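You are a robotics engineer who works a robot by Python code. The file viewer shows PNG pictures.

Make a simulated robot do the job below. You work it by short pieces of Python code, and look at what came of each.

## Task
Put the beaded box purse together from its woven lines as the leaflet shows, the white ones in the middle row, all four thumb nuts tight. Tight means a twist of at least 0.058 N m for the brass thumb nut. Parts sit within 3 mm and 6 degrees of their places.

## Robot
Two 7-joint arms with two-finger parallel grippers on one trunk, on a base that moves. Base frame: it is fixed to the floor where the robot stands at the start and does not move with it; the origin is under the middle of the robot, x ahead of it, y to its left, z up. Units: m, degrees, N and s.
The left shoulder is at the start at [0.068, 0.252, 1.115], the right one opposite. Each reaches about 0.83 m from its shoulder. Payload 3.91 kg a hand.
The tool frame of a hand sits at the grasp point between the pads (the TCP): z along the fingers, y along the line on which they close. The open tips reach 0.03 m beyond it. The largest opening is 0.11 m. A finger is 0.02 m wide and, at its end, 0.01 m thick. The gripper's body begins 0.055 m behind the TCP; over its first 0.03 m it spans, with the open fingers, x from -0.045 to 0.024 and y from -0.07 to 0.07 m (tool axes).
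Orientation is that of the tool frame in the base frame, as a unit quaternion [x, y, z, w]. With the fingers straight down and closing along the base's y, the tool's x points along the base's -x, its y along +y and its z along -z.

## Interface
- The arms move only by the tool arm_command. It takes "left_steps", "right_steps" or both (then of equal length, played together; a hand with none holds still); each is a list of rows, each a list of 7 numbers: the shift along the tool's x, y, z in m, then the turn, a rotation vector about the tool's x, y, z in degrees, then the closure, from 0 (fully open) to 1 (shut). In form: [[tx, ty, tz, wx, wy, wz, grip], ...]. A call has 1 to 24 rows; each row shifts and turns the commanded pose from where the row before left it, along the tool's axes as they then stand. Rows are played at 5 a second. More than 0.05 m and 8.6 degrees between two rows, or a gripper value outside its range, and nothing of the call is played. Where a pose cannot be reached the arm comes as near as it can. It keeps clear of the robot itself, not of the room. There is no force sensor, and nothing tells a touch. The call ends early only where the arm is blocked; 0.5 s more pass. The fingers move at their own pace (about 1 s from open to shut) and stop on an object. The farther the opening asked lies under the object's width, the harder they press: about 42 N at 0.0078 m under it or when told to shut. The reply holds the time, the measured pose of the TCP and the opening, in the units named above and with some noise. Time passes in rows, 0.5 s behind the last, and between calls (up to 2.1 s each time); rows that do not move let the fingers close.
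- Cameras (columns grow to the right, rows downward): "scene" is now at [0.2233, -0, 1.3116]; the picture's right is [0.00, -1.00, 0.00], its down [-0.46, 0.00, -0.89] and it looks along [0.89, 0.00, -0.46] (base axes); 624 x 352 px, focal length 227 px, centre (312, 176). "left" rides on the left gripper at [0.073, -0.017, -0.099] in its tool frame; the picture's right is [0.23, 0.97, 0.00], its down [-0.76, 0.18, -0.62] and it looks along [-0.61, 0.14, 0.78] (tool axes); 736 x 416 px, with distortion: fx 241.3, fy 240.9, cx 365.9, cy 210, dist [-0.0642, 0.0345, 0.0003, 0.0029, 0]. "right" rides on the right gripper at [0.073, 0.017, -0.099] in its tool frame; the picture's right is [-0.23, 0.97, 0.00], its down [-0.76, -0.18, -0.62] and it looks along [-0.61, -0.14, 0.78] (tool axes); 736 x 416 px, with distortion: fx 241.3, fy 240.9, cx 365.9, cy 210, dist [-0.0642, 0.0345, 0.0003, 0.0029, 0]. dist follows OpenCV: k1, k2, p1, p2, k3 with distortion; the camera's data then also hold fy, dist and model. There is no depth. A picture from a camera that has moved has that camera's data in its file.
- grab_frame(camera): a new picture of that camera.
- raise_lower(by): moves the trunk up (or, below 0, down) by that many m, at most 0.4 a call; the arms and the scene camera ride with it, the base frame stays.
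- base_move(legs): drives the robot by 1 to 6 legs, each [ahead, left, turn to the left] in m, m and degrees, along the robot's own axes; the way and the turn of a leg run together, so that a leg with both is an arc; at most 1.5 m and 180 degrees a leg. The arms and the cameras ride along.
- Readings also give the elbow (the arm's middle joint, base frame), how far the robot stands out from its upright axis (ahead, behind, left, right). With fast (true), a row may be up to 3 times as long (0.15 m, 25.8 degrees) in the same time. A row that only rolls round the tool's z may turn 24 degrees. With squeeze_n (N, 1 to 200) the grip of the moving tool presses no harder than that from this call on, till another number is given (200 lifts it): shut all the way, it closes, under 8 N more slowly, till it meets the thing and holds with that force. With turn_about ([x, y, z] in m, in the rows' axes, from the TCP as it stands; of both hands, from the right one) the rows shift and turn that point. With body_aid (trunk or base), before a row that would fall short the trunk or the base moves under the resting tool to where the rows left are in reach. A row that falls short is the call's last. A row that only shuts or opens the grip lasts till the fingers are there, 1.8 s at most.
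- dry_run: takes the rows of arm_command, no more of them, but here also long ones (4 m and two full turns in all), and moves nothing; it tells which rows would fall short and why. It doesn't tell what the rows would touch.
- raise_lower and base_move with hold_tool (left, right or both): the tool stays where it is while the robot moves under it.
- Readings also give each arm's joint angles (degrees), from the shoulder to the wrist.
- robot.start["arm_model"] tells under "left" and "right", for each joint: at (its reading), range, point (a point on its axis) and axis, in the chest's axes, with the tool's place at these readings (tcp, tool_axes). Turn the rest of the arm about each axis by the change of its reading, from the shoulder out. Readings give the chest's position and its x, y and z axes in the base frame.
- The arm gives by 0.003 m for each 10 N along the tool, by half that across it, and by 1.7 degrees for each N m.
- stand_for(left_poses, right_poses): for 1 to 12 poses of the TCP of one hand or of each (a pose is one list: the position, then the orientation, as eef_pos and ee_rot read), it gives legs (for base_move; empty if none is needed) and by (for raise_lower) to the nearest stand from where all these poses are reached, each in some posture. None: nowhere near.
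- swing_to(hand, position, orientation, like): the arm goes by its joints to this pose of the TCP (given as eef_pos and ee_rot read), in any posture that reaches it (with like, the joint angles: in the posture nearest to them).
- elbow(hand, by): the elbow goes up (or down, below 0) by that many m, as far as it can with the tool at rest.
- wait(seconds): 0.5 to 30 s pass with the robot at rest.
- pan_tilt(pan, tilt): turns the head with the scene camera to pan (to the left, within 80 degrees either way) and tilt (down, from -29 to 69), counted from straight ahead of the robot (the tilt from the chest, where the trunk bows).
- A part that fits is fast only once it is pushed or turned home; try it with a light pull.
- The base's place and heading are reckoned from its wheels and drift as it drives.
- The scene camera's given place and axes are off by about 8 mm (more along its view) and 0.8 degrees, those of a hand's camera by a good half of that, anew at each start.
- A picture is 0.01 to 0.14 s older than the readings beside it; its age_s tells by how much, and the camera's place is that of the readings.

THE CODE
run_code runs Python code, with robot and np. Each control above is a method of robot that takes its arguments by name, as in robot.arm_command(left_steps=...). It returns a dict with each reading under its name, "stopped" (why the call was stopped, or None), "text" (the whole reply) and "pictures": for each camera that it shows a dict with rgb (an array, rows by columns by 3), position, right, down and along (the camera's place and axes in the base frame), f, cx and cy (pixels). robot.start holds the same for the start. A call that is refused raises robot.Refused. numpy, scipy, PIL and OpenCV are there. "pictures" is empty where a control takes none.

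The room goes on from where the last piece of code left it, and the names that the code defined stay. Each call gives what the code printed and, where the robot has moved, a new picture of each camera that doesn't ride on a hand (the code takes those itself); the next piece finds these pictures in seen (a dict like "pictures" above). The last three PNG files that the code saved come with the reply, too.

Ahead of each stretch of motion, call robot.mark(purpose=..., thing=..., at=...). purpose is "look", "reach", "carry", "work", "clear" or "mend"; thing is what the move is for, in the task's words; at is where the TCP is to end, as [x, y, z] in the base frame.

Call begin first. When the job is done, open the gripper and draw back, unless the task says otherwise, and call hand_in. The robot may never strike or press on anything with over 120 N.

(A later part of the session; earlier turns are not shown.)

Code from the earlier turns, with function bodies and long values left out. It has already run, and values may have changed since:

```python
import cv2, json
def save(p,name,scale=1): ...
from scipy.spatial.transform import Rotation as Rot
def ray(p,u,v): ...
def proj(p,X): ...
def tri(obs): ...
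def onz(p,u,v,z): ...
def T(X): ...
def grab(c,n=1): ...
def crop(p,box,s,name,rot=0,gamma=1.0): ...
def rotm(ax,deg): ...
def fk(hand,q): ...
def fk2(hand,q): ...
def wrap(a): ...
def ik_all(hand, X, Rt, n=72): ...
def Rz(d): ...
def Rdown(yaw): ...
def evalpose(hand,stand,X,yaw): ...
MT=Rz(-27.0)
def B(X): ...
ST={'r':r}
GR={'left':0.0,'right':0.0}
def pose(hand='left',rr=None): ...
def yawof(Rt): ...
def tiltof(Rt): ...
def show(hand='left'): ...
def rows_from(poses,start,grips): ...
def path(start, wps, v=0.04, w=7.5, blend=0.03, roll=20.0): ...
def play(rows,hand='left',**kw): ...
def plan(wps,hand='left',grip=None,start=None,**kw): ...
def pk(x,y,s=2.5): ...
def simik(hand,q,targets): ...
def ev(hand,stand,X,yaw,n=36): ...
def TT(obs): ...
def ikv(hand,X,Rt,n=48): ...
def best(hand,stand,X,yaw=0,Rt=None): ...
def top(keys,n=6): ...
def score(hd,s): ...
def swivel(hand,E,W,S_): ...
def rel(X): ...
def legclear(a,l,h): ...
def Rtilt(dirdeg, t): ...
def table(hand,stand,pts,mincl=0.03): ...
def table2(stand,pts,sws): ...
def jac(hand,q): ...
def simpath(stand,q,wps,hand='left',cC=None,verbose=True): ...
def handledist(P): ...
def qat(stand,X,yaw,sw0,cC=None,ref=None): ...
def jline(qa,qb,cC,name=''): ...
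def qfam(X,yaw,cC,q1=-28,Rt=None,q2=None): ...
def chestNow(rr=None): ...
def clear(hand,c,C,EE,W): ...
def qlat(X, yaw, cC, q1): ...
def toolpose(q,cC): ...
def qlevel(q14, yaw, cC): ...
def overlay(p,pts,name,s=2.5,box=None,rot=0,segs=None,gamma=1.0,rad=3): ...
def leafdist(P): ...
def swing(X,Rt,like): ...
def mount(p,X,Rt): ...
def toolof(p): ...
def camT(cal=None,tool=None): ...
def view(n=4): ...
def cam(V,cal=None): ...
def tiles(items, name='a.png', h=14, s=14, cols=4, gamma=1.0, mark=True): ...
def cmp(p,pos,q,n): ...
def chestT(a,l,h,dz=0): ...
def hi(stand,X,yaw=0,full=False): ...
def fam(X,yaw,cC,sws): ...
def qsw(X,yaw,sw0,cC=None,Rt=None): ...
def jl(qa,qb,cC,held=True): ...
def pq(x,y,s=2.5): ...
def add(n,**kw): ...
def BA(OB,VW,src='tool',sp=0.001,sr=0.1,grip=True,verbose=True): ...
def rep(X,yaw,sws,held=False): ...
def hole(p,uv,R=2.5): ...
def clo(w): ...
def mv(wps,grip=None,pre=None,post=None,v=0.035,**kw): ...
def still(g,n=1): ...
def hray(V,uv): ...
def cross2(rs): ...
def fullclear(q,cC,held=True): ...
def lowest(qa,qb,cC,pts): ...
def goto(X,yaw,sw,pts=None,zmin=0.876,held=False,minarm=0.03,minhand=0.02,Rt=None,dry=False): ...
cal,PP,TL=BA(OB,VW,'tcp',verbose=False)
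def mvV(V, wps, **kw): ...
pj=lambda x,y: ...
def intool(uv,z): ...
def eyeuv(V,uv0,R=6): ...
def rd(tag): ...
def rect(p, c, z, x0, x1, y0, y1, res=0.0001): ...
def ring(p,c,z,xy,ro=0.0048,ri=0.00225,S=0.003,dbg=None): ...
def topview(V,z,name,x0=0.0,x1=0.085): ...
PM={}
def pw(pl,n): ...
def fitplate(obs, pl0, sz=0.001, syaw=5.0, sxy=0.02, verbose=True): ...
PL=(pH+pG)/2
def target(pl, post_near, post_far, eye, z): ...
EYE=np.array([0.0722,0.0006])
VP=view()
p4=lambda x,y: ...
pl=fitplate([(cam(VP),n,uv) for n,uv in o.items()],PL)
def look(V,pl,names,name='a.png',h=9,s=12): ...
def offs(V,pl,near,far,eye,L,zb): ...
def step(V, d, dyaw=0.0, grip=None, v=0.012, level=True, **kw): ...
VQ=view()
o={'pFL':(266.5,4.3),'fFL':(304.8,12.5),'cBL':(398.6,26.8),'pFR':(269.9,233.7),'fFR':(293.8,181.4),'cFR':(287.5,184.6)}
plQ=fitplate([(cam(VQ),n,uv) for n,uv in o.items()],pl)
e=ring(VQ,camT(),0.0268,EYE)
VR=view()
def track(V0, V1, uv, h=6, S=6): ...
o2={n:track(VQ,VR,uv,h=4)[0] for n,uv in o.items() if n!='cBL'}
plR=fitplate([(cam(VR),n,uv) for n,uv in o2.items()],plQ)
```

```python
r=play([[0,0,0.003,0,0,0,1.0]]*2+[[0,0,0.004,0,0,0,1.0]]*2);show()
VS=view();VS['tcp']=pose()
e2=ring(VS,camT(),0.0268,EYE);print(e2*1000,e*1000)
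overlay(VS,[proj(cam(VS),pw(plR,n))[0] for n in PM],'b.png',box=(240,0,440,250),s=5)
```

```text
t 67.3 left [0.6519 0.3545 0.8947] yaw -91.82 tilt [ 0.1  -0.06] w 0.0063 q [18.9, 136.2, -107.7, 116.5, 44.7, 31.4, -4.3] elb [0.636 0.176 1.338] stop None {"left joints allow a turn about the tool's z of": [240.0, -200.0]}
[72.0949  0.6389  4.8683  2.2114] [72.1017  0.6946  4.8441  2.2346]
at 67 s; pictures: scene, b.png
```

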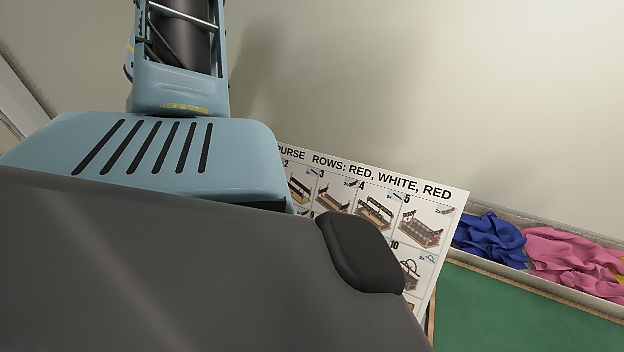

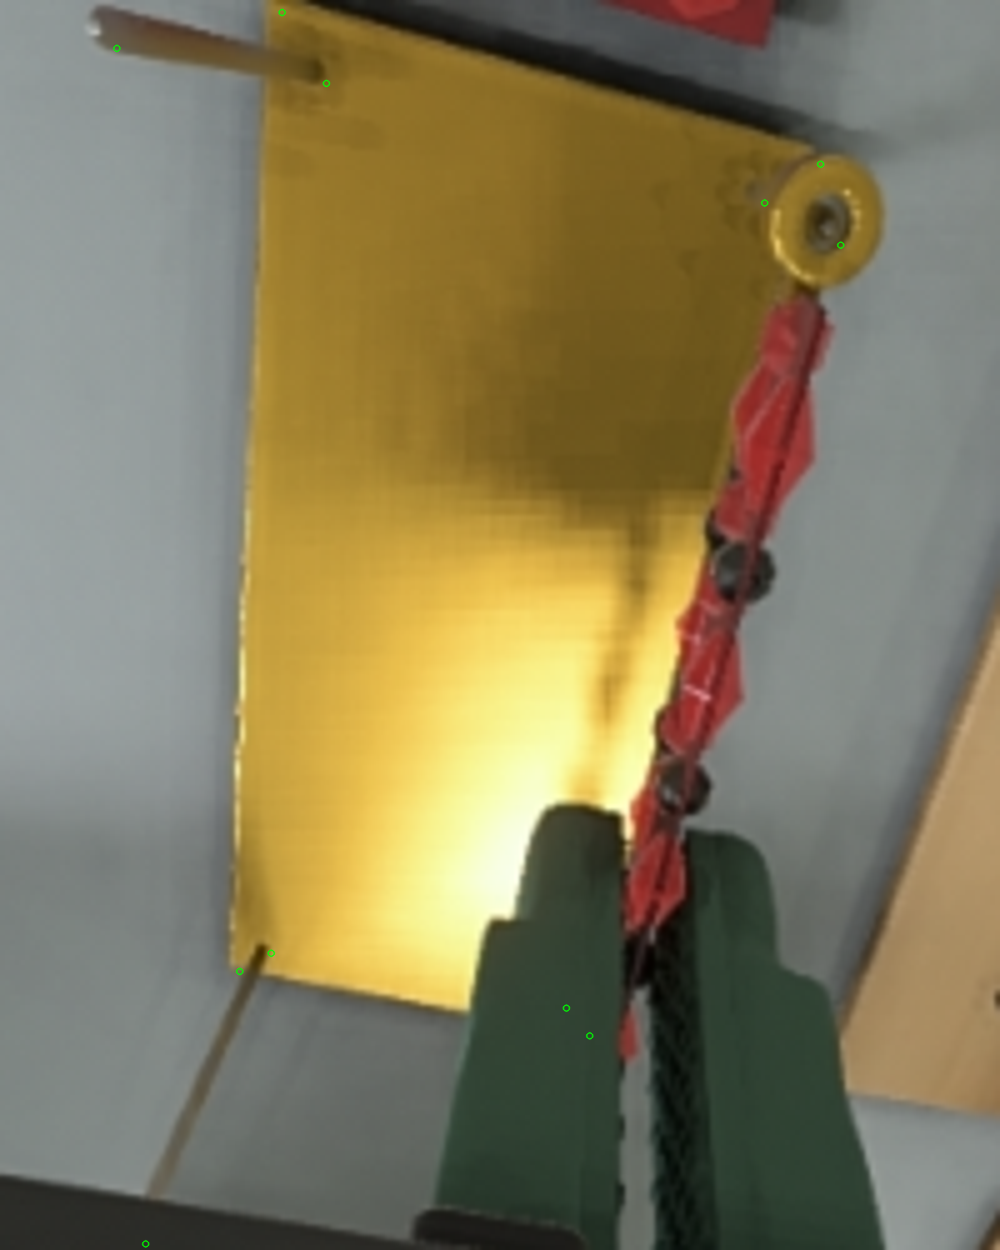

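```python
def zrows(dz,g,v=0.02):
    n=max(1,int(np.ceil(abs(dz)/v+(0.9 if abs(dz)>1.5*v else 0))));w=np.ones(n)
    if n>=3: w[0]=0.6;w[-1]=0.4
    return [[0,0,float(dz*x/w.sum()),0,0,0,g] for x in w]
r=play(zrows(0.0712,1.0,0.018));show()
VT=view();e3=ring(VT,camT(),0.0268,EYE);print(e3*1000)
robot.mark(purpose="clear",thing="first red long line",at=list(B([0.652,0.354,0.93])))
r=play(still(clo(0.026))+zrows(-0.105,clo(0.026),0.035),squeeze_n=200);show()
VU=view();VU['tcp']=pose()
overlay(VU,[proj(cam(VU),pw(PL,n))[0] for n in PM],'b.png',box=(240,0,440,250),s=5)
crop(VT,(180,0,560,300),3,'a.png')
```

```text
t 68.7 left [0.652  0.3554 0.8222] yaw -91.82 tilt [ 0.1  -0.06] w 0.0063 q [27.2, 126.2, -108.5, 113.5, 48.9, 21.6, -8.6] elb [0.642 0.224 1.292] stop None {"left joints allow a turn about the tool's z of": [260.0, -200.0]}
[72.1383  0.5551  4.9304  2.1584]
t 70.4 left [0.6524 0.3553 0.9271] yaw -91.92 tilt [0.06 0.1 ] w 0.0263 q [16.5, 140.5, -108.6, 116.7, 42.2, 36.1, -2.3] elb [0.631 0.156 1.352] stop None {"left joints allow a turn about the tool's z of": [200.0, -190.0]}
at 70 s; pictures: scene, b.png, a.png
```

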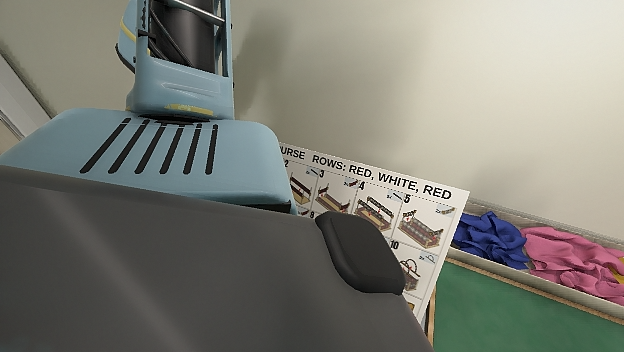

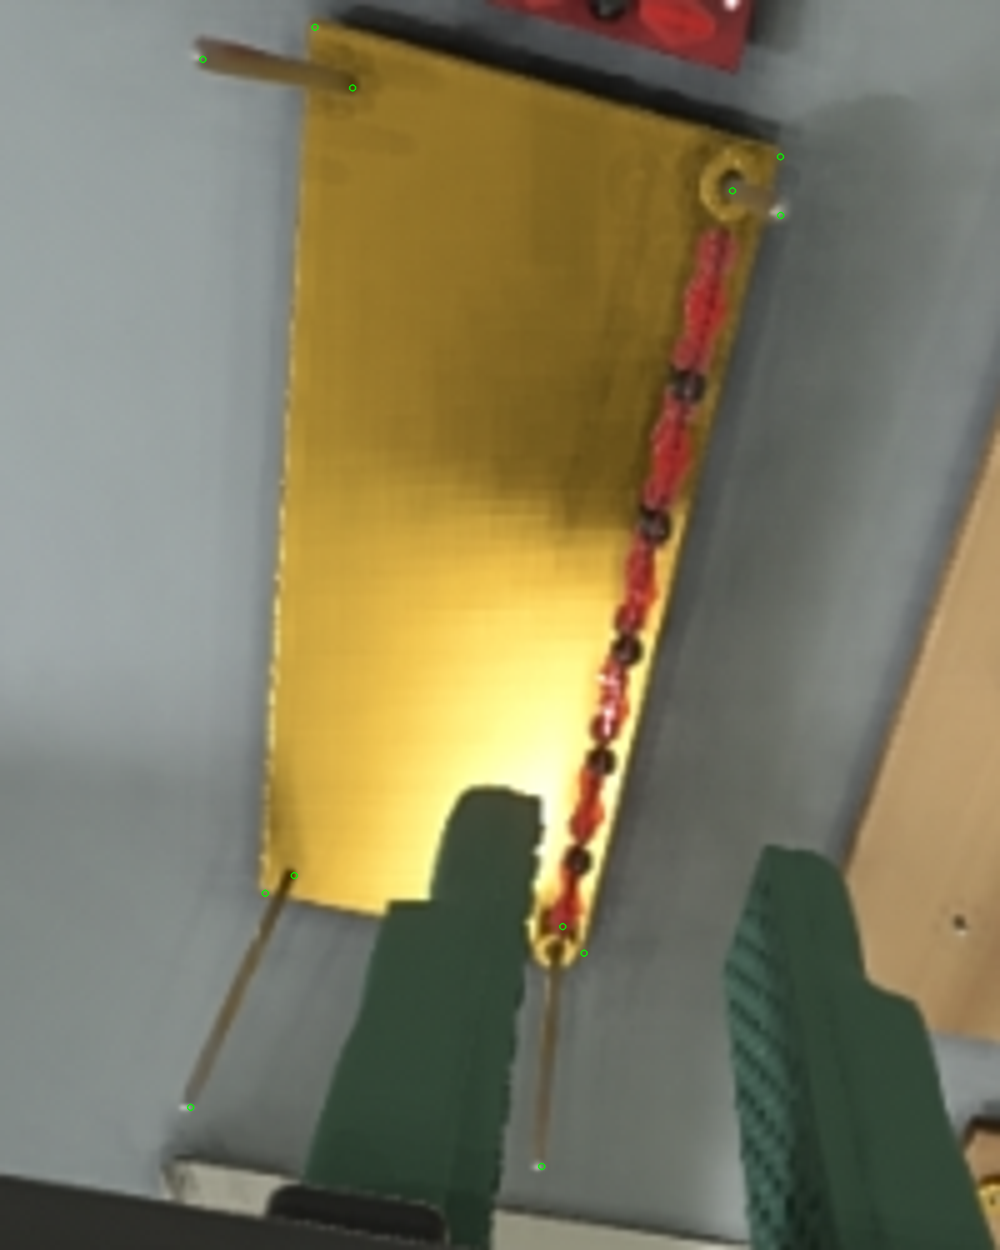

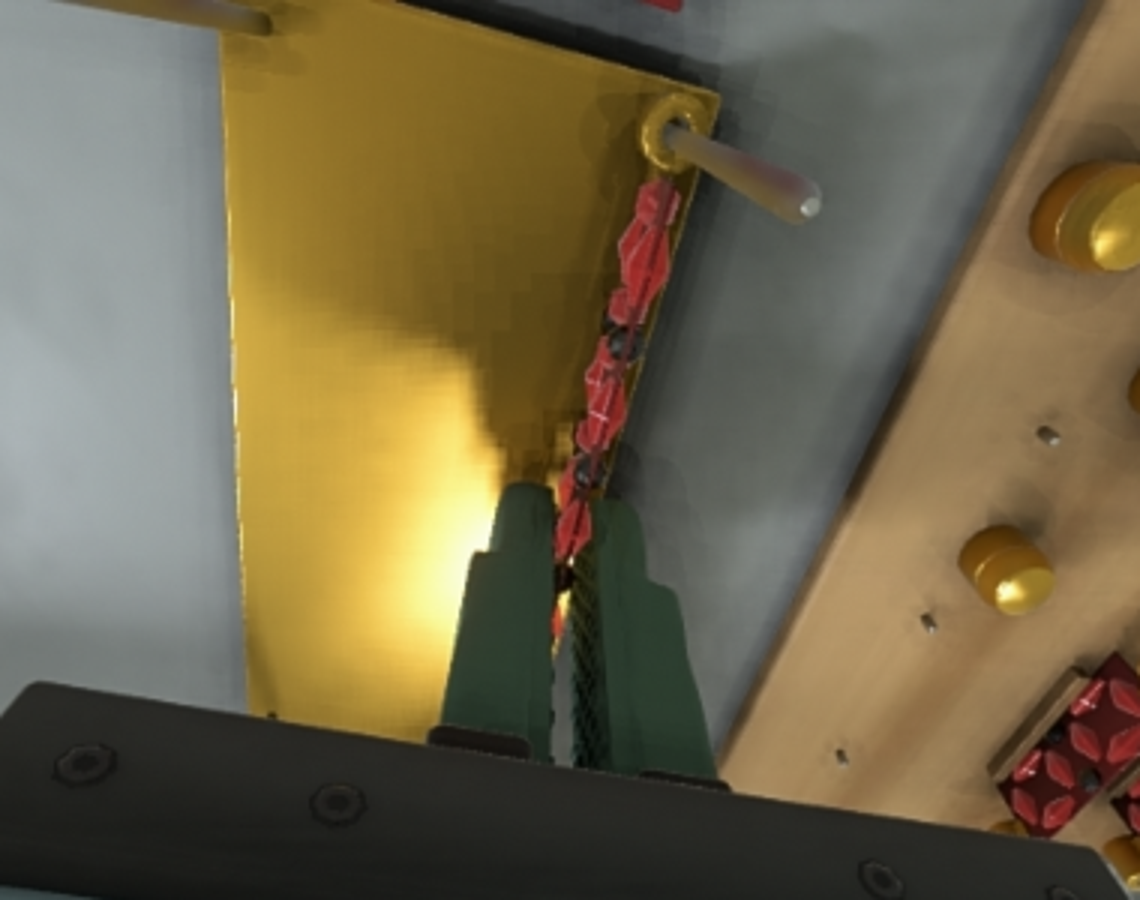

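```python
CMD={'p':None}
def swing(X,Rt,like):
    rr=robot.swing_to(hand='left',position=[float(x) for x in B(X)],orientation=[float(x) for x in Rot.from_matrix(MT@Rt).as_quat()],like=[float(x) for x in like]);ST['r']=rr
    CMD['p']=(np.array(X,float),np.array(Rt))
    if rr['stopped']: print('!!',rr['text']);CMD['p']=pose();raise RuntimeError('stopped')
    return rr
def play(rows,hand='left',**kw):
    for i in range(0,len(rows),24):
        ch=rows[i:i+24];rr=robot.arm_command(**{hand+'_steps':ch},**kw);ST['r']=rr;GR[hand]=ch[-1][6]
        if hand=='left':
            X,Rt=CMD['p']
            for w in ch: X=X+Rt@np.array(w[:3]);Rt=Rt@Rot.from_rotvec(w[3:6],degrees=True).as_matrix()
            CMD['p']=(X,Rt)
        if rr['stopped'] or any('short' in k for k in rr):
            print('!!',rr['text'])
            if hand=='left': CMD['p']=pose()
            raise RuntimeError('stopped')
    return rr
def plan(wps,hand='left',grip=None,start=None,**kw):
    st=start or CMD['p'];ps=path(st,wps,**kw)
    g=GR[hand] if grip is None else grip
    return rows_from(ps,st,[g]*len(ps))
def view(n=4):
    p=grab('left',n);p['rd']=toolof(p);p['tcp']=pose();p['tool']=CMD['p'];p['w']=ST['r']['left_width'];return p
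def show(hand='left'):
    rr=ST['r'];X,Rt=pose(hand);Xc,Rc=CMD['p']
    print('t %.1f'%rr['time'],'cmd',Xc,'%.2f'%yawof(Rc),'| read-cmd mm',((X-Xc)*1000).round(1),'deg',Rot.from_matrix(Rt@Rc.T).as_rotvec(degrees=True).round(2),'w',rr[hand+'_width'],'q',np.round(rr[hand+'_joint angles']).astype(int).tolist(),'clear %.3f %.3f'%fullclear(rr['left_joint angles'],chestNow(),False)[:2])
def settle(s=0.5): ST['r']=robot.wait(seconds=s)
VIA=np.array([0.80,0.28,0.965])
LN={1:(0.7891,-0.0079),2:(0.788,-0.0448),3:(0.7869,-0.0818),4:(0.7858,-0.1188),5:(0.7847,-0.1558),6:(0.7836,-0.1928)};LYAW=-1.87
def long_approach(i,name):
    n=np.array(LN[i]+(0,));c=n+Rz(LYAW)@[0.0725,0,0]
    robot.mark(purpose="reach",thing=name,at=list(B(c+[0,0,0.8238])))
    goto(VIA,70,85)
    wps=[([0.835,0.10,0.935],Rdown(25))]+([([0.845,c[1]+0.04,0.905],Rdown(LYAW+5))] if i>2 else [])+[(c+[0,0,0.868],Rdown(LYAW))]
    rows=plan(wps,grip=clo(0.026),v=0.038)+still(clo(0.026),2)
    d=robot.dry_run(left_steps=rows)
    if 'every row is in reach' not in d: print(d['text']);raise RuntimeError('reach')
    play(rows,squeeze_n=200);show()
    V=view();dbg=[];e=ring(V,cam(V),0.797,n[:2],dbg=dbg);print('eye',e*1000,'expected',n[:2]*1000)
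    simpath(None,ST['r']['left_joint angles'],[('down',c+[0,0,0.8238],LYAW)],cC=chestNow())
    overlay(V,[proj(cam(V),[e[0],e[1],0.797])[0],proj(cam(V),np.array([e[0],e[1],0.797])+Rz(LYAW)@[0.15,0,0])[0]],'a.png',box=(240,0,520,260),s=4)
    return V,e
CMD['p']=pose()
V,e=long_approach(3,'second red long line')
```

```text
swing [28, 144, -82, 103, -7, 41, -136] [  0.108   0.067   0.925   4.816 134.046] lowest 0.894 OK
t 77.0 cmd [ 0.8594 -0.0842  0.868 ] -1.87 | read-cmd mm [ 0.4  0.9 -0.3] deg [ 0.11  0.02 -0.2 ] w 0.0263 q [-8, 135, -10, 101, -47, 38, -130] clear 0.073 0.048
eye [788.0489 -83.0507   4.523    2.2272] expected [786.9 -81.8]
   down cl 0.057 lim 12 sw 65 [-16, 134, -8, 99, -48, 34, -129] [0.73 0.05 1.26]
at 77 s; pictures: scene, a.png
```

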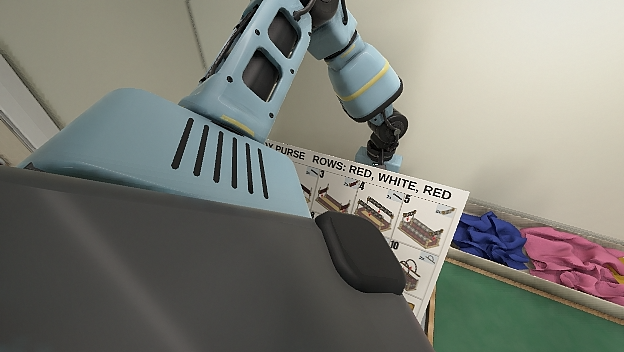

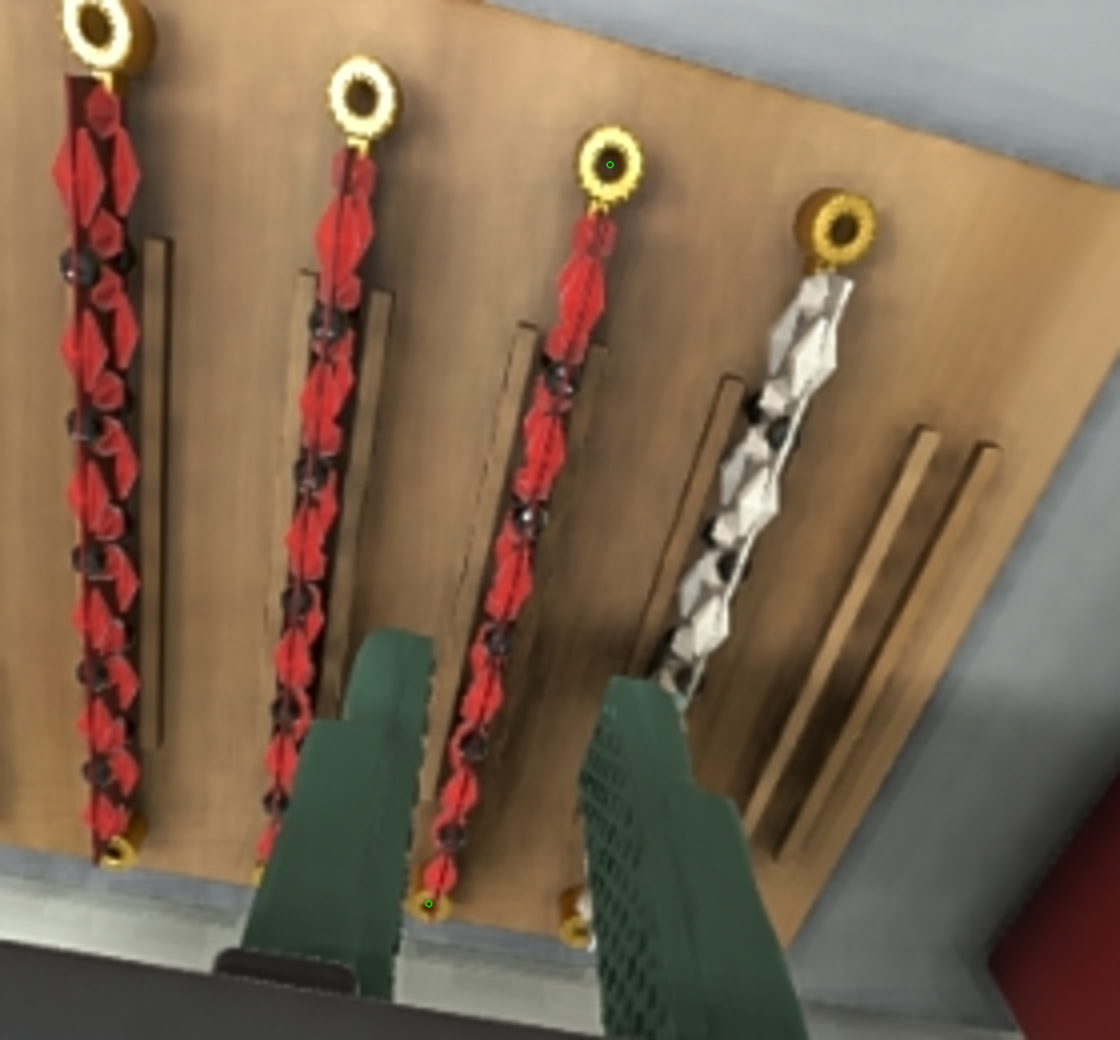

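```python
ZE=0.0268
def long_take(e,name,near,far,zfinal):
    c=np.array([e[0],e[1],0.8238])-Rdown(LYAW)@[0.0725,0.0005,0]
    play(plan([(c,Rdown(LYAW))],v=0.018)+still(GR['left']),squeeze_n=200)
    play(still(1.0),squeeze_n=20);show()
    if not 0.004<ST['r']['left_width']<0.009: raise RuntimeError('width')
    Xt,yw=target(PL,near,far,(0.0725,0.0005),zfinal)
    robot.mark(purpose="carry",thing=name+", onto its two posts",at=list(B(Xt)))
    wps=[(c+[0,0,0.045],Rdown(LYAW)),(c+[-0.012,0.015,0.105],Rdown(LYAW+3)),([0.835,0.12,0.94],Rdown(28)),([0.81,0.29,0.975],Rdown(68))]
    play(plan(wps,v=0.038,blend=0.02));show()
    V=view();dbg=[];eh=ring(V,camT(),ZE,(0.0725,0.0005),dbg=dbg);print('in hand',eh*1000)
    if abs(eh[1]-0.0005)>0.0012 or abs(eh[0]-0.0725)>0.003: crop(V,(180,0,560,300),4,'a.png');raise RuntimeError('in hand')
    Xt,yw=target(PL,near,far,eh[:2],0.936)
    goto(Xt,yw,115,held=True,zmin=0.876)
    Xt[2]=0.9115;play(plan([(Xt,Rdown(yw))],v=0.013)+still(1.0,2));show()
    V=view();eh=ring(V,camT(),ZE,eh[:2]);print('in hand',eh*1000)
    return V,eh
PL=np.array([0.6197,0.3532,0.784,-1.82])
V,eh=long_take(e,'second red long line','FL','FR',0.823)
look(V,PL,['pBL','fFL','cFL','cBL','pFL','pBR','cBR'])
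overlay(V,[proj(cam(V),pw(PL,n))[0] for n in PM],'b.png',box=(280,0,580,280),s=4)
```

```text
t 79.5 cmd [ 0.8605 -0.0859  0.8238] -1.87 | read-cmd mm [-0.2 -0.9 -0.6] deg [ 0.   0.  -0.2] w 0.0057 q [-17, 134, -7, 98, -48, 34, -128] clear 0.057 0.047
t 82.9 cmd [0.81  0.29  0.975] 68.00 | read-cmd mm [-1.   0.1  2. ] deg [-0.25  0.23 -0.04] w 0.006 q [45, 141, -80, 99, -30, 49, -122] clear 0.137 0.081
in hand [72.2239  0.6768  4.529   2.4056]
swing [20, 142, -119, 124, 47, 35, -16] [  0.111   0.076   0.92   12.278 105.224] lowest 0.872 ('UNSAFE', [[0.81, 0.29, 0.98], [0.75, 0.29, 0.94], [0.69, 0.3, 0.92], [0.64, 0.32, 0.92], [0.59, 0.36, 0.94]])
Traceback (most recent call last):
  File "code79", line 20, in <module>
    V,eh=long_take(e,'second red long line','FL','FR',0.823)
         ~~~~~~~~~^^^^^^^^^^^^^^^^^^^^^^^^^^^^^^^^^^^^^^^^^^
  File "code79", line 15, in long_take
    goto(Xt,yw,115,held=True,zmin=0.876)
    ~~~~^^^^^^^^^^^^^^^^^^^^^^^^^^^^^^^^
  File "code61", line 15, in goto
    if not ok: raise RuntimeError('unsafe swing')
               ^^^^^^^^^^^^^^^^^^^^^^^^^^^^^^^^^^
RuntimeError: unsafe swing
at 83 s; pictures: scene
```

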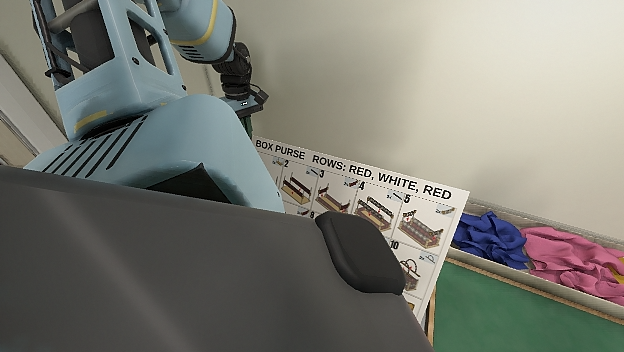

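```python
def goto_safe(X,yaw,sw,z0,**kw):
    import io,contextlib
    for zz in np.arange(z0,z0+0.06,0.004):
        with contextlib.redirect_stdout(io.StringIO()): ok=goto([X[0],X[1],zz],yaw,sw,dry=True,**kw)
        if ok: return goto([X[0],X[1],zz],yaw,sw,**kw)
    goto([X[0],X[1],z0+0.02],yaw,sw,dry=True,**kw);raise RuntimeError('no safe swing')
def long_hover(near,far,eh):
    Xt,yw=target(PL,near,far,eh[:2],0.9115)
    goto_safe(Xt,yw,115,0.93,held=True,zmin=0.877)
    play(plan([(Xt,Rdown(yw))],v=0.014)+still(1.0,2));show()
    V=view();eh=ring(V,camT(),ZE,eh[:2]);print('in hand',eh*1000)
    return V,eh
def long_take(e,name,near,far,zfinal):
    c=np.array([e[0],e[1],0.8238])-Rdown(LYAW)@[0.0725,0.0005,0]
    play(plan([(c,Rdown(LYAW))],v=0.018)+still(GR['left']),squeeze_n=200)
    play(still(1.0),squeeze_n=20);show()
    if not 0.004<ST['r']['left_width']<0.009: raise RuntimeError('width')
    Xt,yw=target(PL,near,far,(0.0725,0.0005),zfinal)
    robot.mark(purpose="carry",thing=name+", onto its two posts",at=list(B(Xt)))
    wps=[(c+[0,0,0.045],Rdown(LYAW)),(c+[-0.012,0.015,0.105],Rdown(LYAW+3)),([0.835,0.12,0.94],Rdown(28)),([0.81,0.29,0.975],Rdown(68))]
    play(plan(wps,v=0.038,blend=0.02));show()
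    V=view();dbg=[];eh=ring(V,camT(),ZE,(0.0725,0.0005),dbg=dbg);print('in hand',eh*1000)
    if abs(eh[1]-0.0005)>0.0012 or abs(eh[0]-0.0725)>0.003: crop(V,(180,0,560,300),4,'a.png');raise RuntimeError('in hand')
    return long_hover(near,far,eh)
V,eh=long_hover('FL','FR',np.array([0.07222,0.00068]))
look(V,PL,['pBL','fFL','cFL','cBL','pFL','pBR','cBR'])
overlay(V,[proj(cam(V),pw(PL,n))[0] for n in PM],'b.png',box=(280,0,580,280),s=4)
```

```text
swing [19, 144, -119, 124, 45, 37, -15] [  0.114   0.078   0.927  12.025 106.632] lowest 0.879 OK
t 87.5 cmd [0.5871 0.357  0.9115] -91.82 | read-cmd mm [1.2 0.2 0.7] deg [ 0.   0.  -0.1] w 0.006 q [21, 139, -118, 124, 51, 32, -20] clear 0.145 0.110
in hand [72.0072  0.4034  4.5989  2.4604]
at 88 s; pictures: scene, a.png, b.png
```

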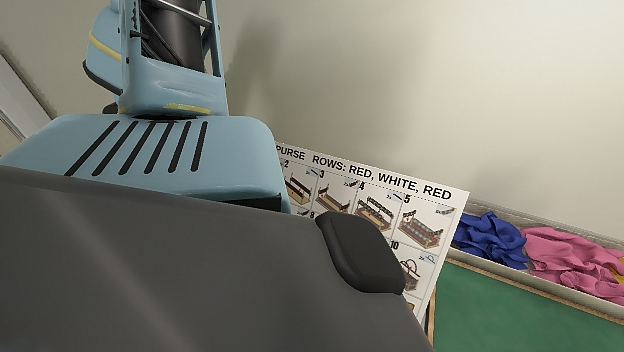

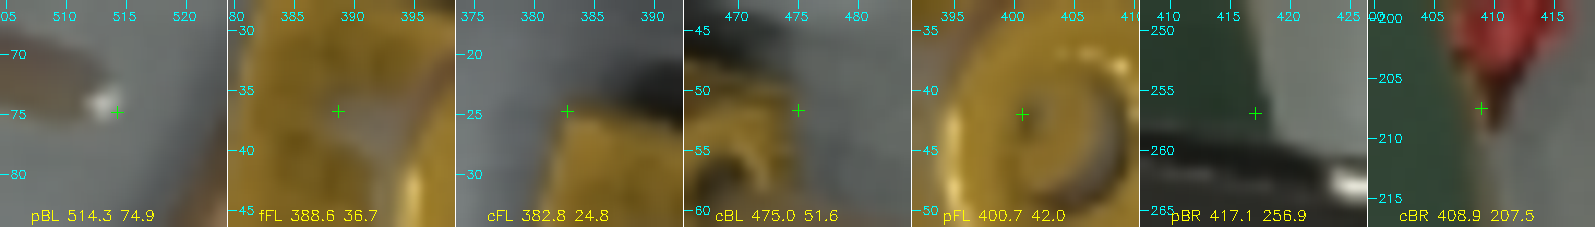

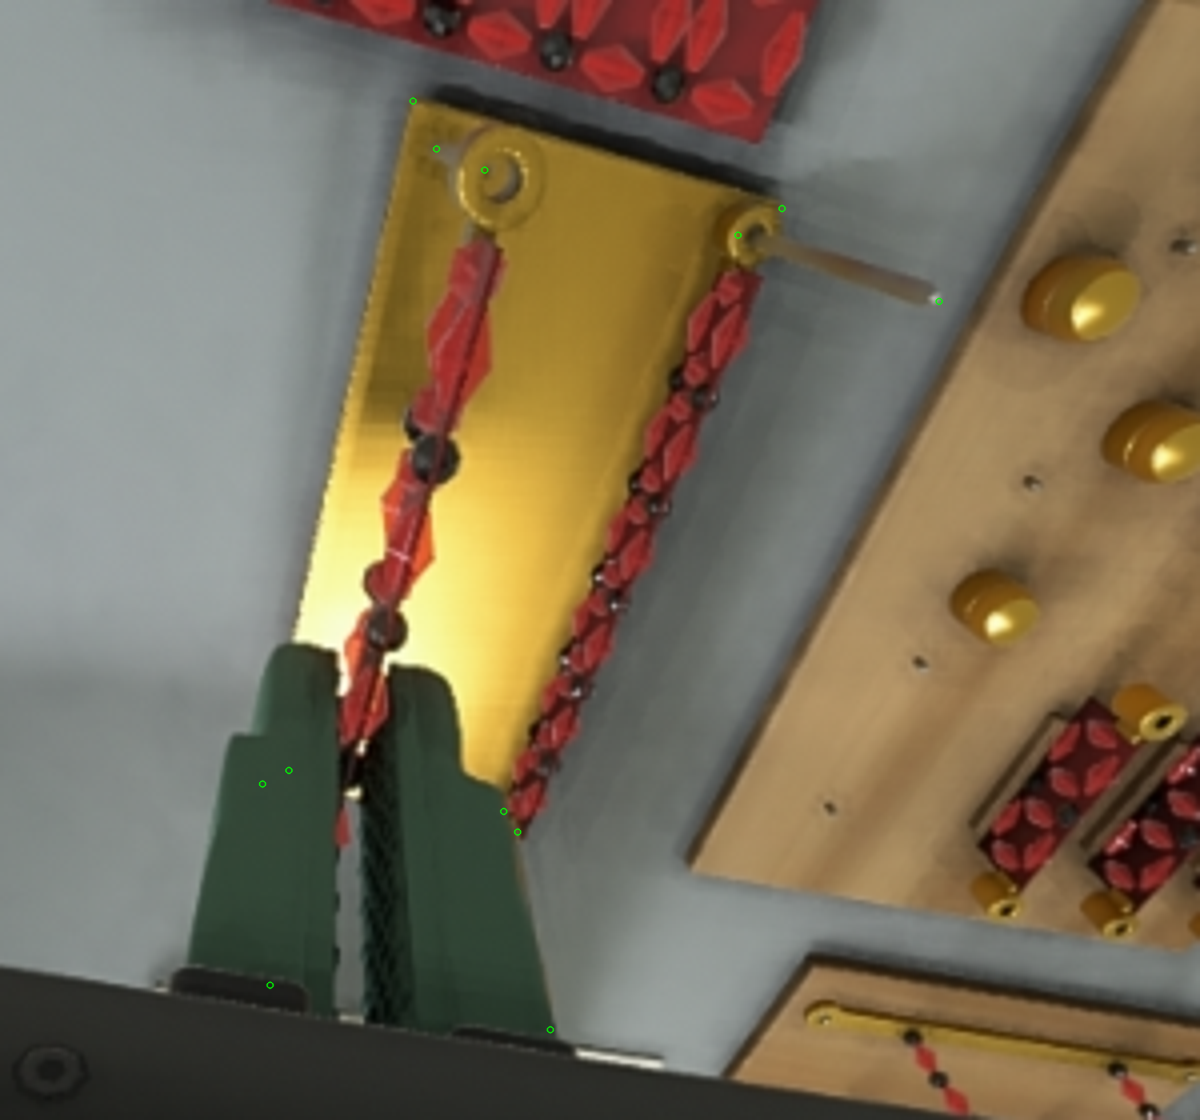

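```python
o={'pBL':(513.0,74.1),'cFL':(382.3,25.0),'cBL':(474.4,50.8)}
pl=fitplate([(cam(V),n,uv) for n,uv in o.items()],PL,sz=0.0005,syaw=0.12)
da,db=offs(V,pl,'FL','FR',(0.0721,0.00055),0.15,0.039)
def edgecheck(V,pl,n1,n2,t0,t1):
    # sideways offset (mm) of a plate edge from the model, at several places
    a,b=pw(pl,n1),pw(pl,n2);d=(b-a)/np.linalg.norm(b-a);nn=np.array([-d[1],d[0],0]);out=[]
    for t in np.linspace(t0,t1,5):
        s=np.arange(-0.003,0.00301,0.0001);P=a+(b-a)*t+s[:,None,None]*nn+np.linspace(-0.005,0.005,15)[None,:,None]*d
        uv=proj(cam(V),P.reshape(-1,3)).astype(np.float32).reshape(len(s),15,2);im=cv2.remap(V['rgb'],uv[...,0],uv[...,1],cv2.INTER_LINEAR).astype(float).mean(1)
        g=np.abs(np.gradient(im[:,0]-im[:,2]))**2;k=np.argmax(g);m=np.abs(s-s[k])<0.001;out.append((g[m]@s[m])/g[m].sum()*1000)
    return np.round(out,2)
print(edgecheck(V,pl,'cFL','cFR',0.1,0.62))
tiles([(V,proj(cam(V),PP[n]+pl[:3]-np.array([0.6200,0.3524,0.784]))[0],n) for n in ['t1FR','pin3','pin4','h1n','s1r','s1l','s2r','t2FL']],h=9,s=12,cols=8)
```

```text
plate [ 0.6193  0.3533  0.7836 -1.7325] sd [0.27 0.13 0.44 0.12] {'pBL': [0.2, 0.1], 'cFL': [-0.2, -0.5], 'cBL': [-0.1, 0.4]}
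post - eye (tool mm): near [ 0.16 -0.38  5.43] far [ 0.16 -0.15  5.43] tilt [0. 0.]
[ 0.36  0.23  0.34  0.24 -0.05]
at 88 s; pictures: a.png
```

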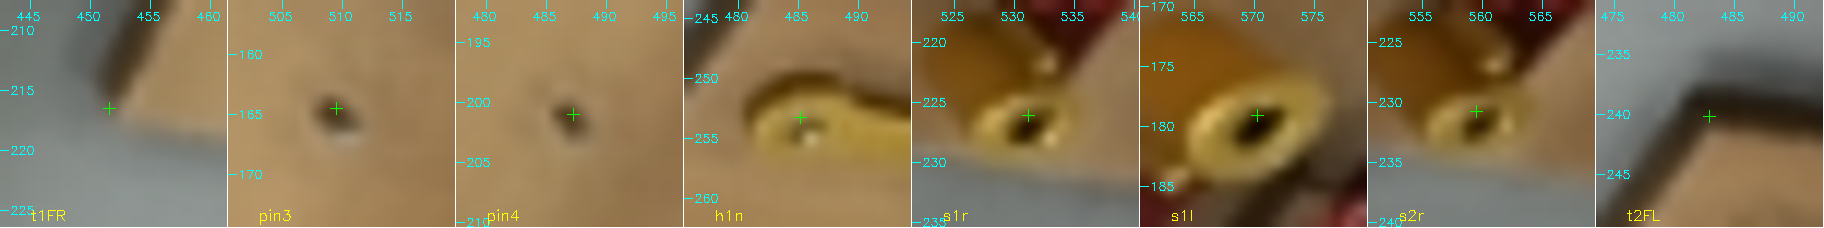

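```python
def thread(V,da,db,gap,zfinal,name,marks,zup=0.93,wopen=0.026,eng=0.010,L=0.15):
    m=(da+db)/2;rz=np.degrees((da[1]-db[1])/L)
    rows=[[m[0],m[1],0.0008,0,0,rz,1.0]]+zrows(gap+eng-0.0008,1.0,0.004)
    play(rows);show();V1=view(2)
    sh=[np.round(np.subtract(track(V,V1,uv,h=4)[0],uv),2) for uv in marks];print('marks moved',sh)
    crop(V1,(300,0,520,260),4,'a.png')
    if max(np.linalg.norm(s) for s in sh)>1.2: raise RuntimeError('part shifted in the hand')
    return finish(V,zfinal,name,marks,zup,wopen)
def finish(V,zfinal,name,marks,zup=0.93,wopen=0.026):
    play(zrows(CMD['p'][0][2]-zfinal,1.0,0.018));show();V2=view(2)
    sh=[np.round(np.subtract(track(V,V2,uv,h=4)[0],uv),2) for uv in marks];print('marks moved',sh)
    if max(np.linalg.norm(s) for s in sh)>2.5: crop(V2,(300,0,520,260),4,'c.png');raise RuntimeError('part shifted in the hand')
    X=CMD['p'][0].copy();X[2]=zup
    robot.mark(purpose="clear",thing=name,at=list(B(X)))
    play(still(clo(wopen))+zrows(zfinal-zup,clo(wopen),0.035),squeeze_n=200);show()
    V3=view();overlay(V3,[proj(cam(V3),pw(PL,n))[0] for n in PM if n[0]=='p'],'b.png',box=(230,0,560,280),s=4)
    return V3
LM=[(388.5,114),(376.5,157)]
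V3=thread(V,da,db,0.0054,0.8235,'second red long line',LM,zup=0.915)
```

```text
t 89.0 cmd [0.5869 0.3572 0.8961] -91.73 | read-cmd mm [0.  0.1 0. ] deg [ 0.    0.   -0.19] w 0.006 q [24, 137, -118, 123, 52, 30, -21] clear 0.139 0.109
marks moved [array([0., 0.]), array([0., 0.])]
t 90.3 cmd [0.5869 0.3572 0.8235] -91.73 | read-cmd mm [ 1.3 -0.6 -0.1] deg [-0.1   0.06 -0.09] w 0.006 q [37, 128, -121, 120, 59, 18, -28] clear 0.122 0.110
marks moved [array([0.  , 0.25]), array([7.  , 3.25])]
Traceback (most recent call last):
  File "code82", line 20, in <module>
    V3=thread(V,da,db,0.0054,0.8235,'second red long line',LM,zup=0.915)
  File "code82", line 9, in thread
    return finish(V,zfinal,name,marks,zup,wopen)
  File "code82", line 13, in finish
    if max(np.linalg.norm(s) for s in sh)>2.5: crop(V2,(300,0,520,260),4,'c.png');raise RuntimeError('part shifted in the hand')
                                                                                  ^^^^^^^^^^^^^^^^^^^^^^^^^^^^^^^^^^^^^^^^^^^^^^
RuntimeError: part shifted in the hand
at 90 s; pictures: scene, a.png, c.png
```

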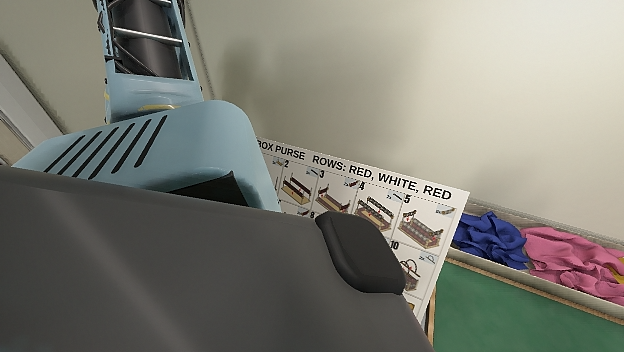

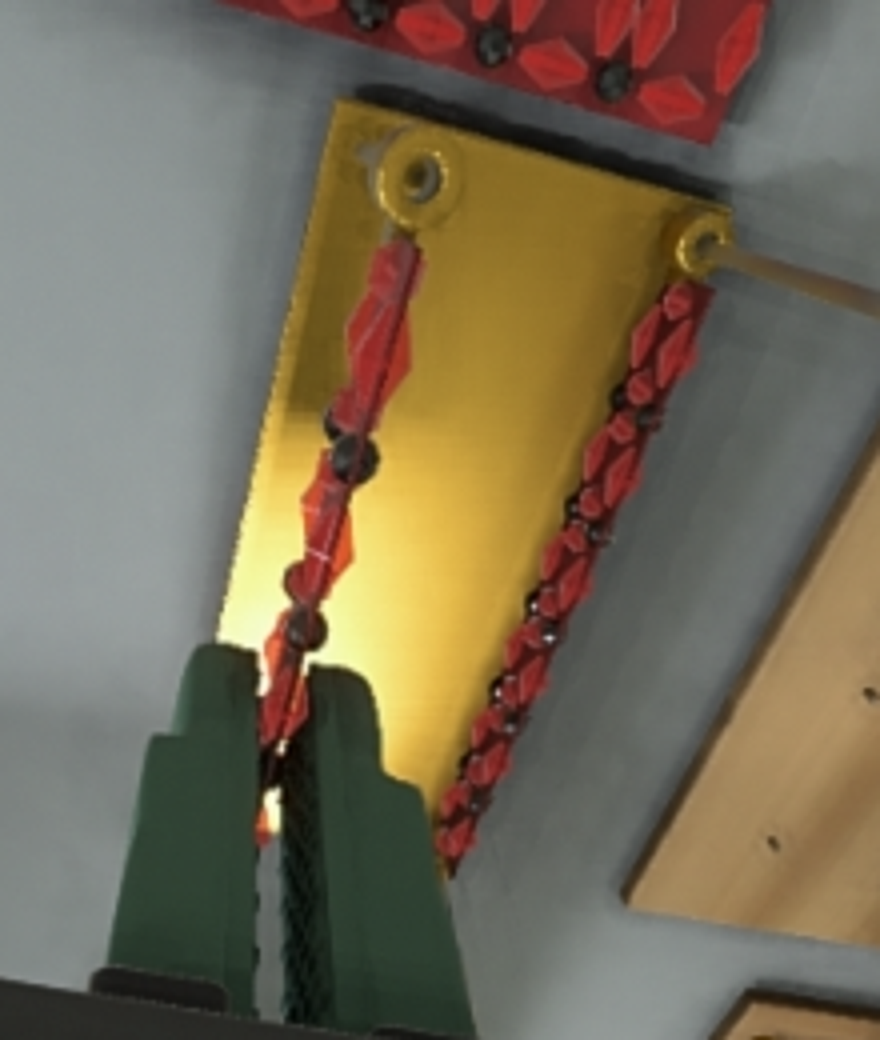

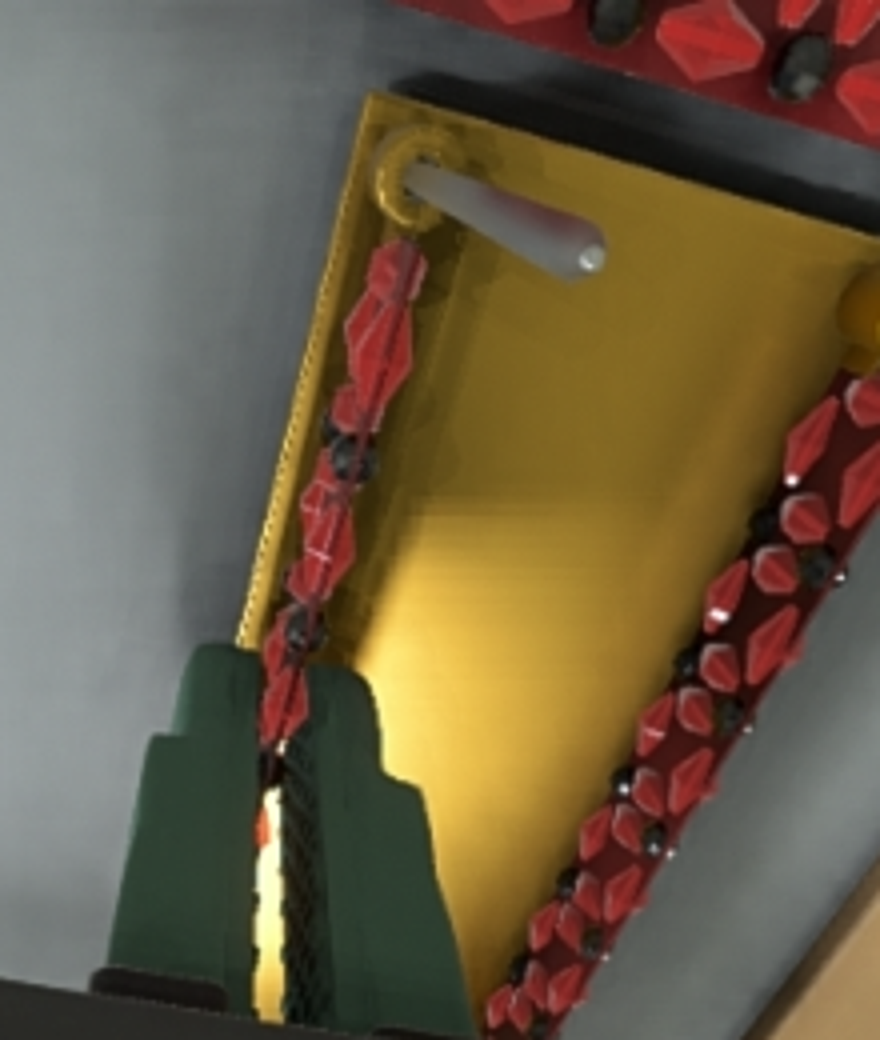

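```python
def release(name,zup=0.93,wopen=0.026):
    X=CMD['p'][0].copy();dz=X[2]-zup;X[2]=zup
    robot.mark(purpose="clear",thing=name,at=list(B(X)))
    play(still(clo(wopen))+zrows(dz,clo(wopen),0.035),squeeze_n=200);show()
    V3=view();overlay(V3,[proj(cam(V3),pw(PL,n))[0] for n in PM if n[0]=='p'],'b.png',box=(230,0,560,280),s=4)
    return V3
def finish(V,zfinal,name,marks,zup=0.93,wopen=0.026):
    play(zrows(CMD['p'][0][2]-zfinal,1.0,0.018));show();V2=view(2)
    sh=[np.round(np.subtract(track(V,V2,uv,h=3,S=4)[0],uv),2) for uv in marks];print('marks moved',sh)
    crop(V2,(300,0,520,260),3,'c.png')
    if min(np.linalg.norm(s) for s in sh)>1.5: raise RuntimeError('part shifted in the hand')
    return release(name,zup,wopen)
V3=release('second red long line',0.92)
cC=chestNow()
for n,X,y in [('s1',[0.793,0.321,0.824],270),('s1hi',[0.793,0.321,0.87],270),('s6',[0.869,0.42,0.824],270),('s1',[0.793,0.321,0.824],90),('bR',[0.617,0.278,0.824],178),('bRhi',[0.617,0.278,0.925],178),('bR',[0.617,0.278,0.824],358),('bL',[0.622,0.428,0.824],178),('bLhi',[0.622,0.428,0.925],358)]:
    print(n,y,rep(X,y,[70,90,105,120]))
```

```text
t 92.1 cmd [0.5869 0.3572 0.92  ] -91.73 | read-cmd mm [-0.   1.2 -0.5] deg [-0.1   0.06 -0.09] w 0.0264 q [20, 140, -118, 124, 50, 34, -18] clear 0.149 0.110
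s1 270 70: 0.074/0.112 [53, 123, -95, 96, -39, 33, 82] 90: 0.064/0.112 [26, 123, -87, 96, 0, 27, 53] 105: 0.055/0.112 [7, 124, -82, 96, 30, 30, 30] 120: 0.046/0.112 [-11, 126, -77, 96, 52, 38, 14]
s1hi 270 70: 0.091/0.110 [50, 129, -92, 98, -35, 37, 80] 90: 0.083/0.110 [27, 129, -88, 98, -1, 32, 53] 105: 0.074/0.110 [10, 130, -85, 98, 26, 34, 32] 120: 0.065/0.110 [-7, 131, -83, 98, 48, 41, 17]
s6 270 70: 0.105/0.045 [63, 109, -106, 56, -25, 53, 62] 90: 0.099/0.045 [34, 107, -96, 56, 0, 51, 50] 105: 0.084/0.045 [10, 107, -87, 56, 19, 52, 40] 120: 0.068/0.045 [-12, 108, -78, 56, 37, 55, 32]
s1 90 70: 0.074/0.112 [53, 123, -95, 96, -39, 33, -98] 90: 0.064/0.112 [26, 123, -87, 96, 0, 27, -127] 105: 0.055/0.112 [7, 124, -82, 96, 30, 30, -150] 120: 0.046/0.112 [-11, 126, -77, 96, 52, 38, -166]
bR 178 70: 0.061/0.036 [64, 140, -114, 131, -88, 19, 28] 90: 0.061/0.036 [42, 134, -108, 131, -6, 2, -47] 105: 0.058/0.036 [23, 131, -101, 131, 85, 14, -133] 120: 0.036/0.036 [2, 129, -92, 131, 92, 28, -134]
bRhi 178 
bR 358 70: 0.061/0.035 [64, 140, -114, 131, -88, 19, -152] 90: 0.061/0.035 [42, 134, -108, 131, -6, 2, 133] 105: 0.058/0.035 [23, 131, -101, 131, 85, 14, 47] 120: 0.036/0.035 [2, 129, -92, 131, 92, 28, 46]
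bL 178 70: 0.097/0.079 [75, 141, -126, 103, -44, 29, -29] 90: 0.097/0.079 [59, 132, -128, 103, -1, 23, -64] 105: 0.097/0.079 [44, 125, -127, 103, 34, 26, -92] 120: 0.097/0.079 [27, 119, -121, 103, 57, 35, -109]
bLhi 358 90: 0.097/0.079 [47, 144, -121, 106, 1, 34, 114] 105: 0.097/0.079 [35, 138, -122, 106, 25, 37, 95] 120: 0.097/0.079 [21, 132, -122, 106, 46, 44, 79]
at 92 s; pictures: scene, b.png
```

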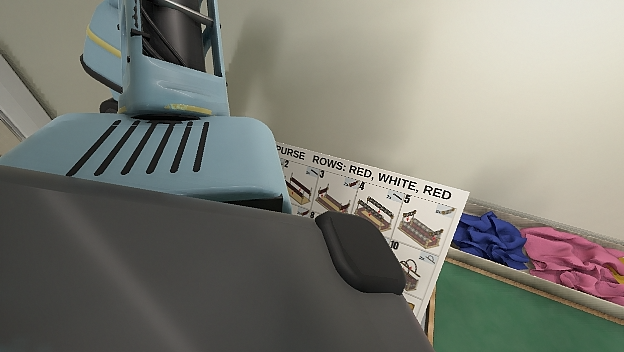

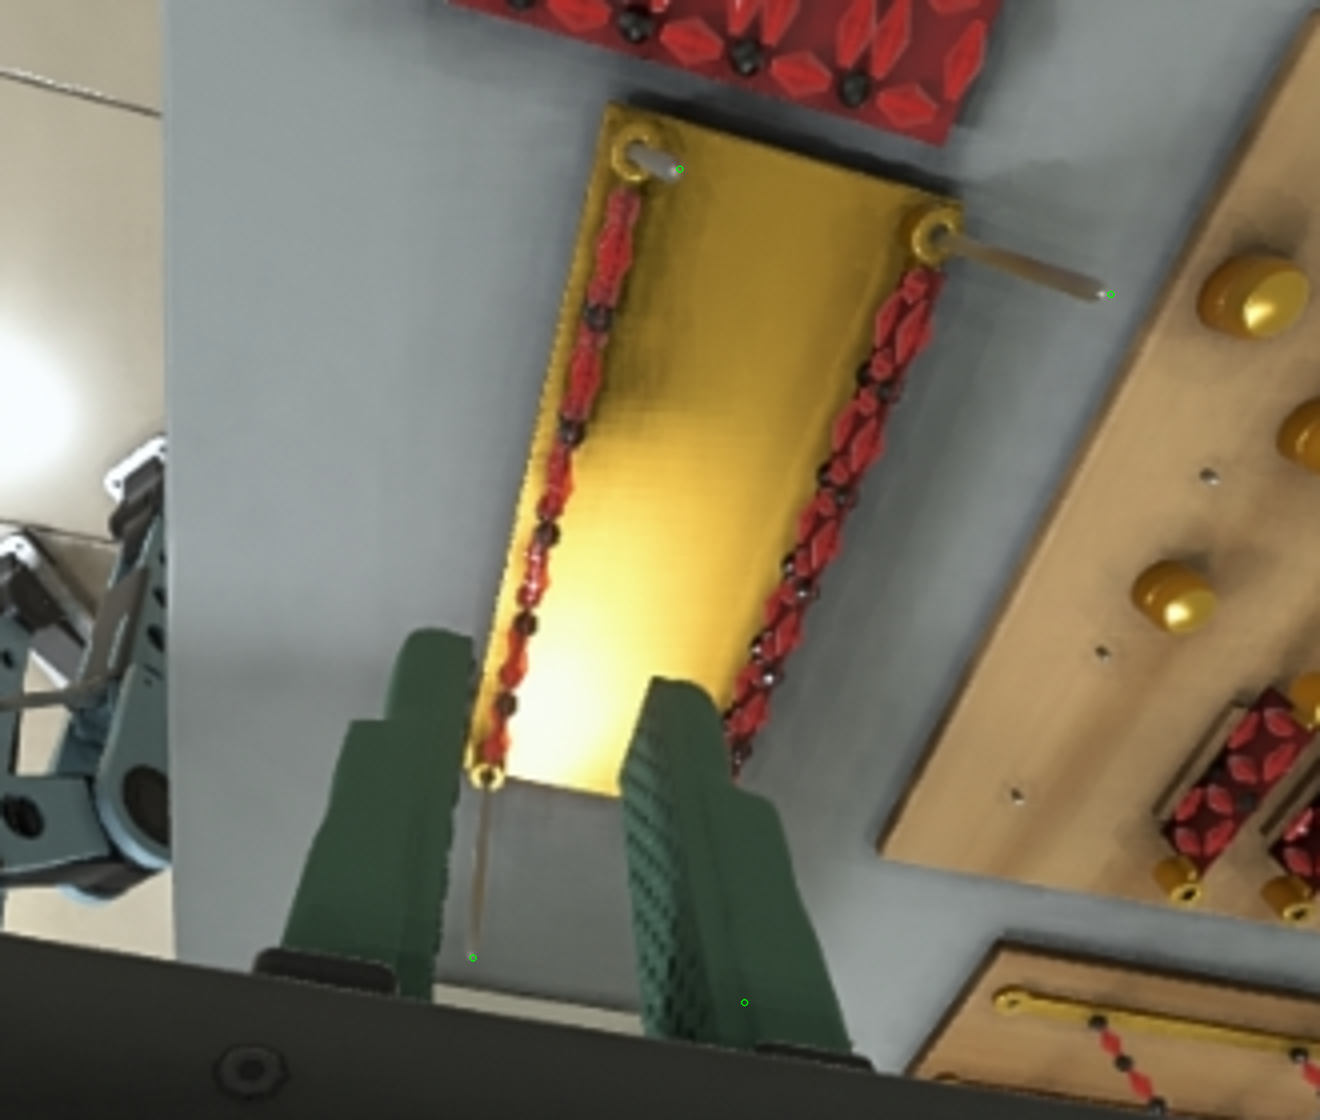

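```python
SN={i:(PP['s%dl'%i][:2].copy(),PP['s%dr'%i][:2].copy()) for i in range(1,7)}
ZS=0.0141
def short_approach(i,name,wopen=0.024):
    a,b=SN[i];c=np.r_[(a+b)/2,0.8238];d=a-b;yw=(np.degrees(np.arctan2(d[1],d[0]))+180)%360
    robot.mark(purpose="reach",thing=name,at=list(B(c)))
    X,Rt=CMD['p'];u=(c-X)*[1,1,0];u/=np.linalg.norm(u)
    y0=yawof(Rt)%360;mid=X+u*0.09;mid[2]=max(X[2],0.912)
    rows=plan([(mid,Rdown(y0+(yw-y0)*0.45)),(c+[0,0,0.045],Rdown(yw))],grip=clo(wopen),v=0.036,w=8.2)+still(clo(wopen),2)
    d_=robot.dry_run(left_steps=rows)
    if 'every row is in reach' not in d_: print(d_['text']);raise RuntimeError('reach')
    play(rows,squeeze_n=200);show()
    V=view();dbg=[];e=ring(V,cam(V),0.8097,a,dbg=dbg);print('eye',e*1000,'expected',a*1000)
    simpath(None,ST['r']['left_joint angles'],[('down',c,yw)],cC=chestNow())
    E3=np.array([e[0],e[1],0.8097])
    overlay(V,[proj(cam(V),E3)[0],proj(cam(V),E3+Rdown(yw)@[-0.0637,0,0])[0]],'a.png',box=(240,20,520,260),s=4)
    return V,e,yw
V,e,yw=short_approach(1,'first red short line')
```

```text
t 94.2 cmd [0.7933 0.3211 0.8688] -90.15 | read-cmd mm [ 1.7 -0.5 -0.3] deg [ 0.26 -0.02 -0.17] w 0.0242 q [-6, 131, -83, 98, 47, 41, 18] clear 0.064 0.110
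eye [793.5363 351.8864   4.5996   2.293 ] expected [793.3568 352.9039]
   down cl 0.048 lim 17 sw 116 [-7, 125, -78, 96, 48, 36, 17] [0.71 0.14 1.25]
at 94 s; pictures: scene, a.png
```

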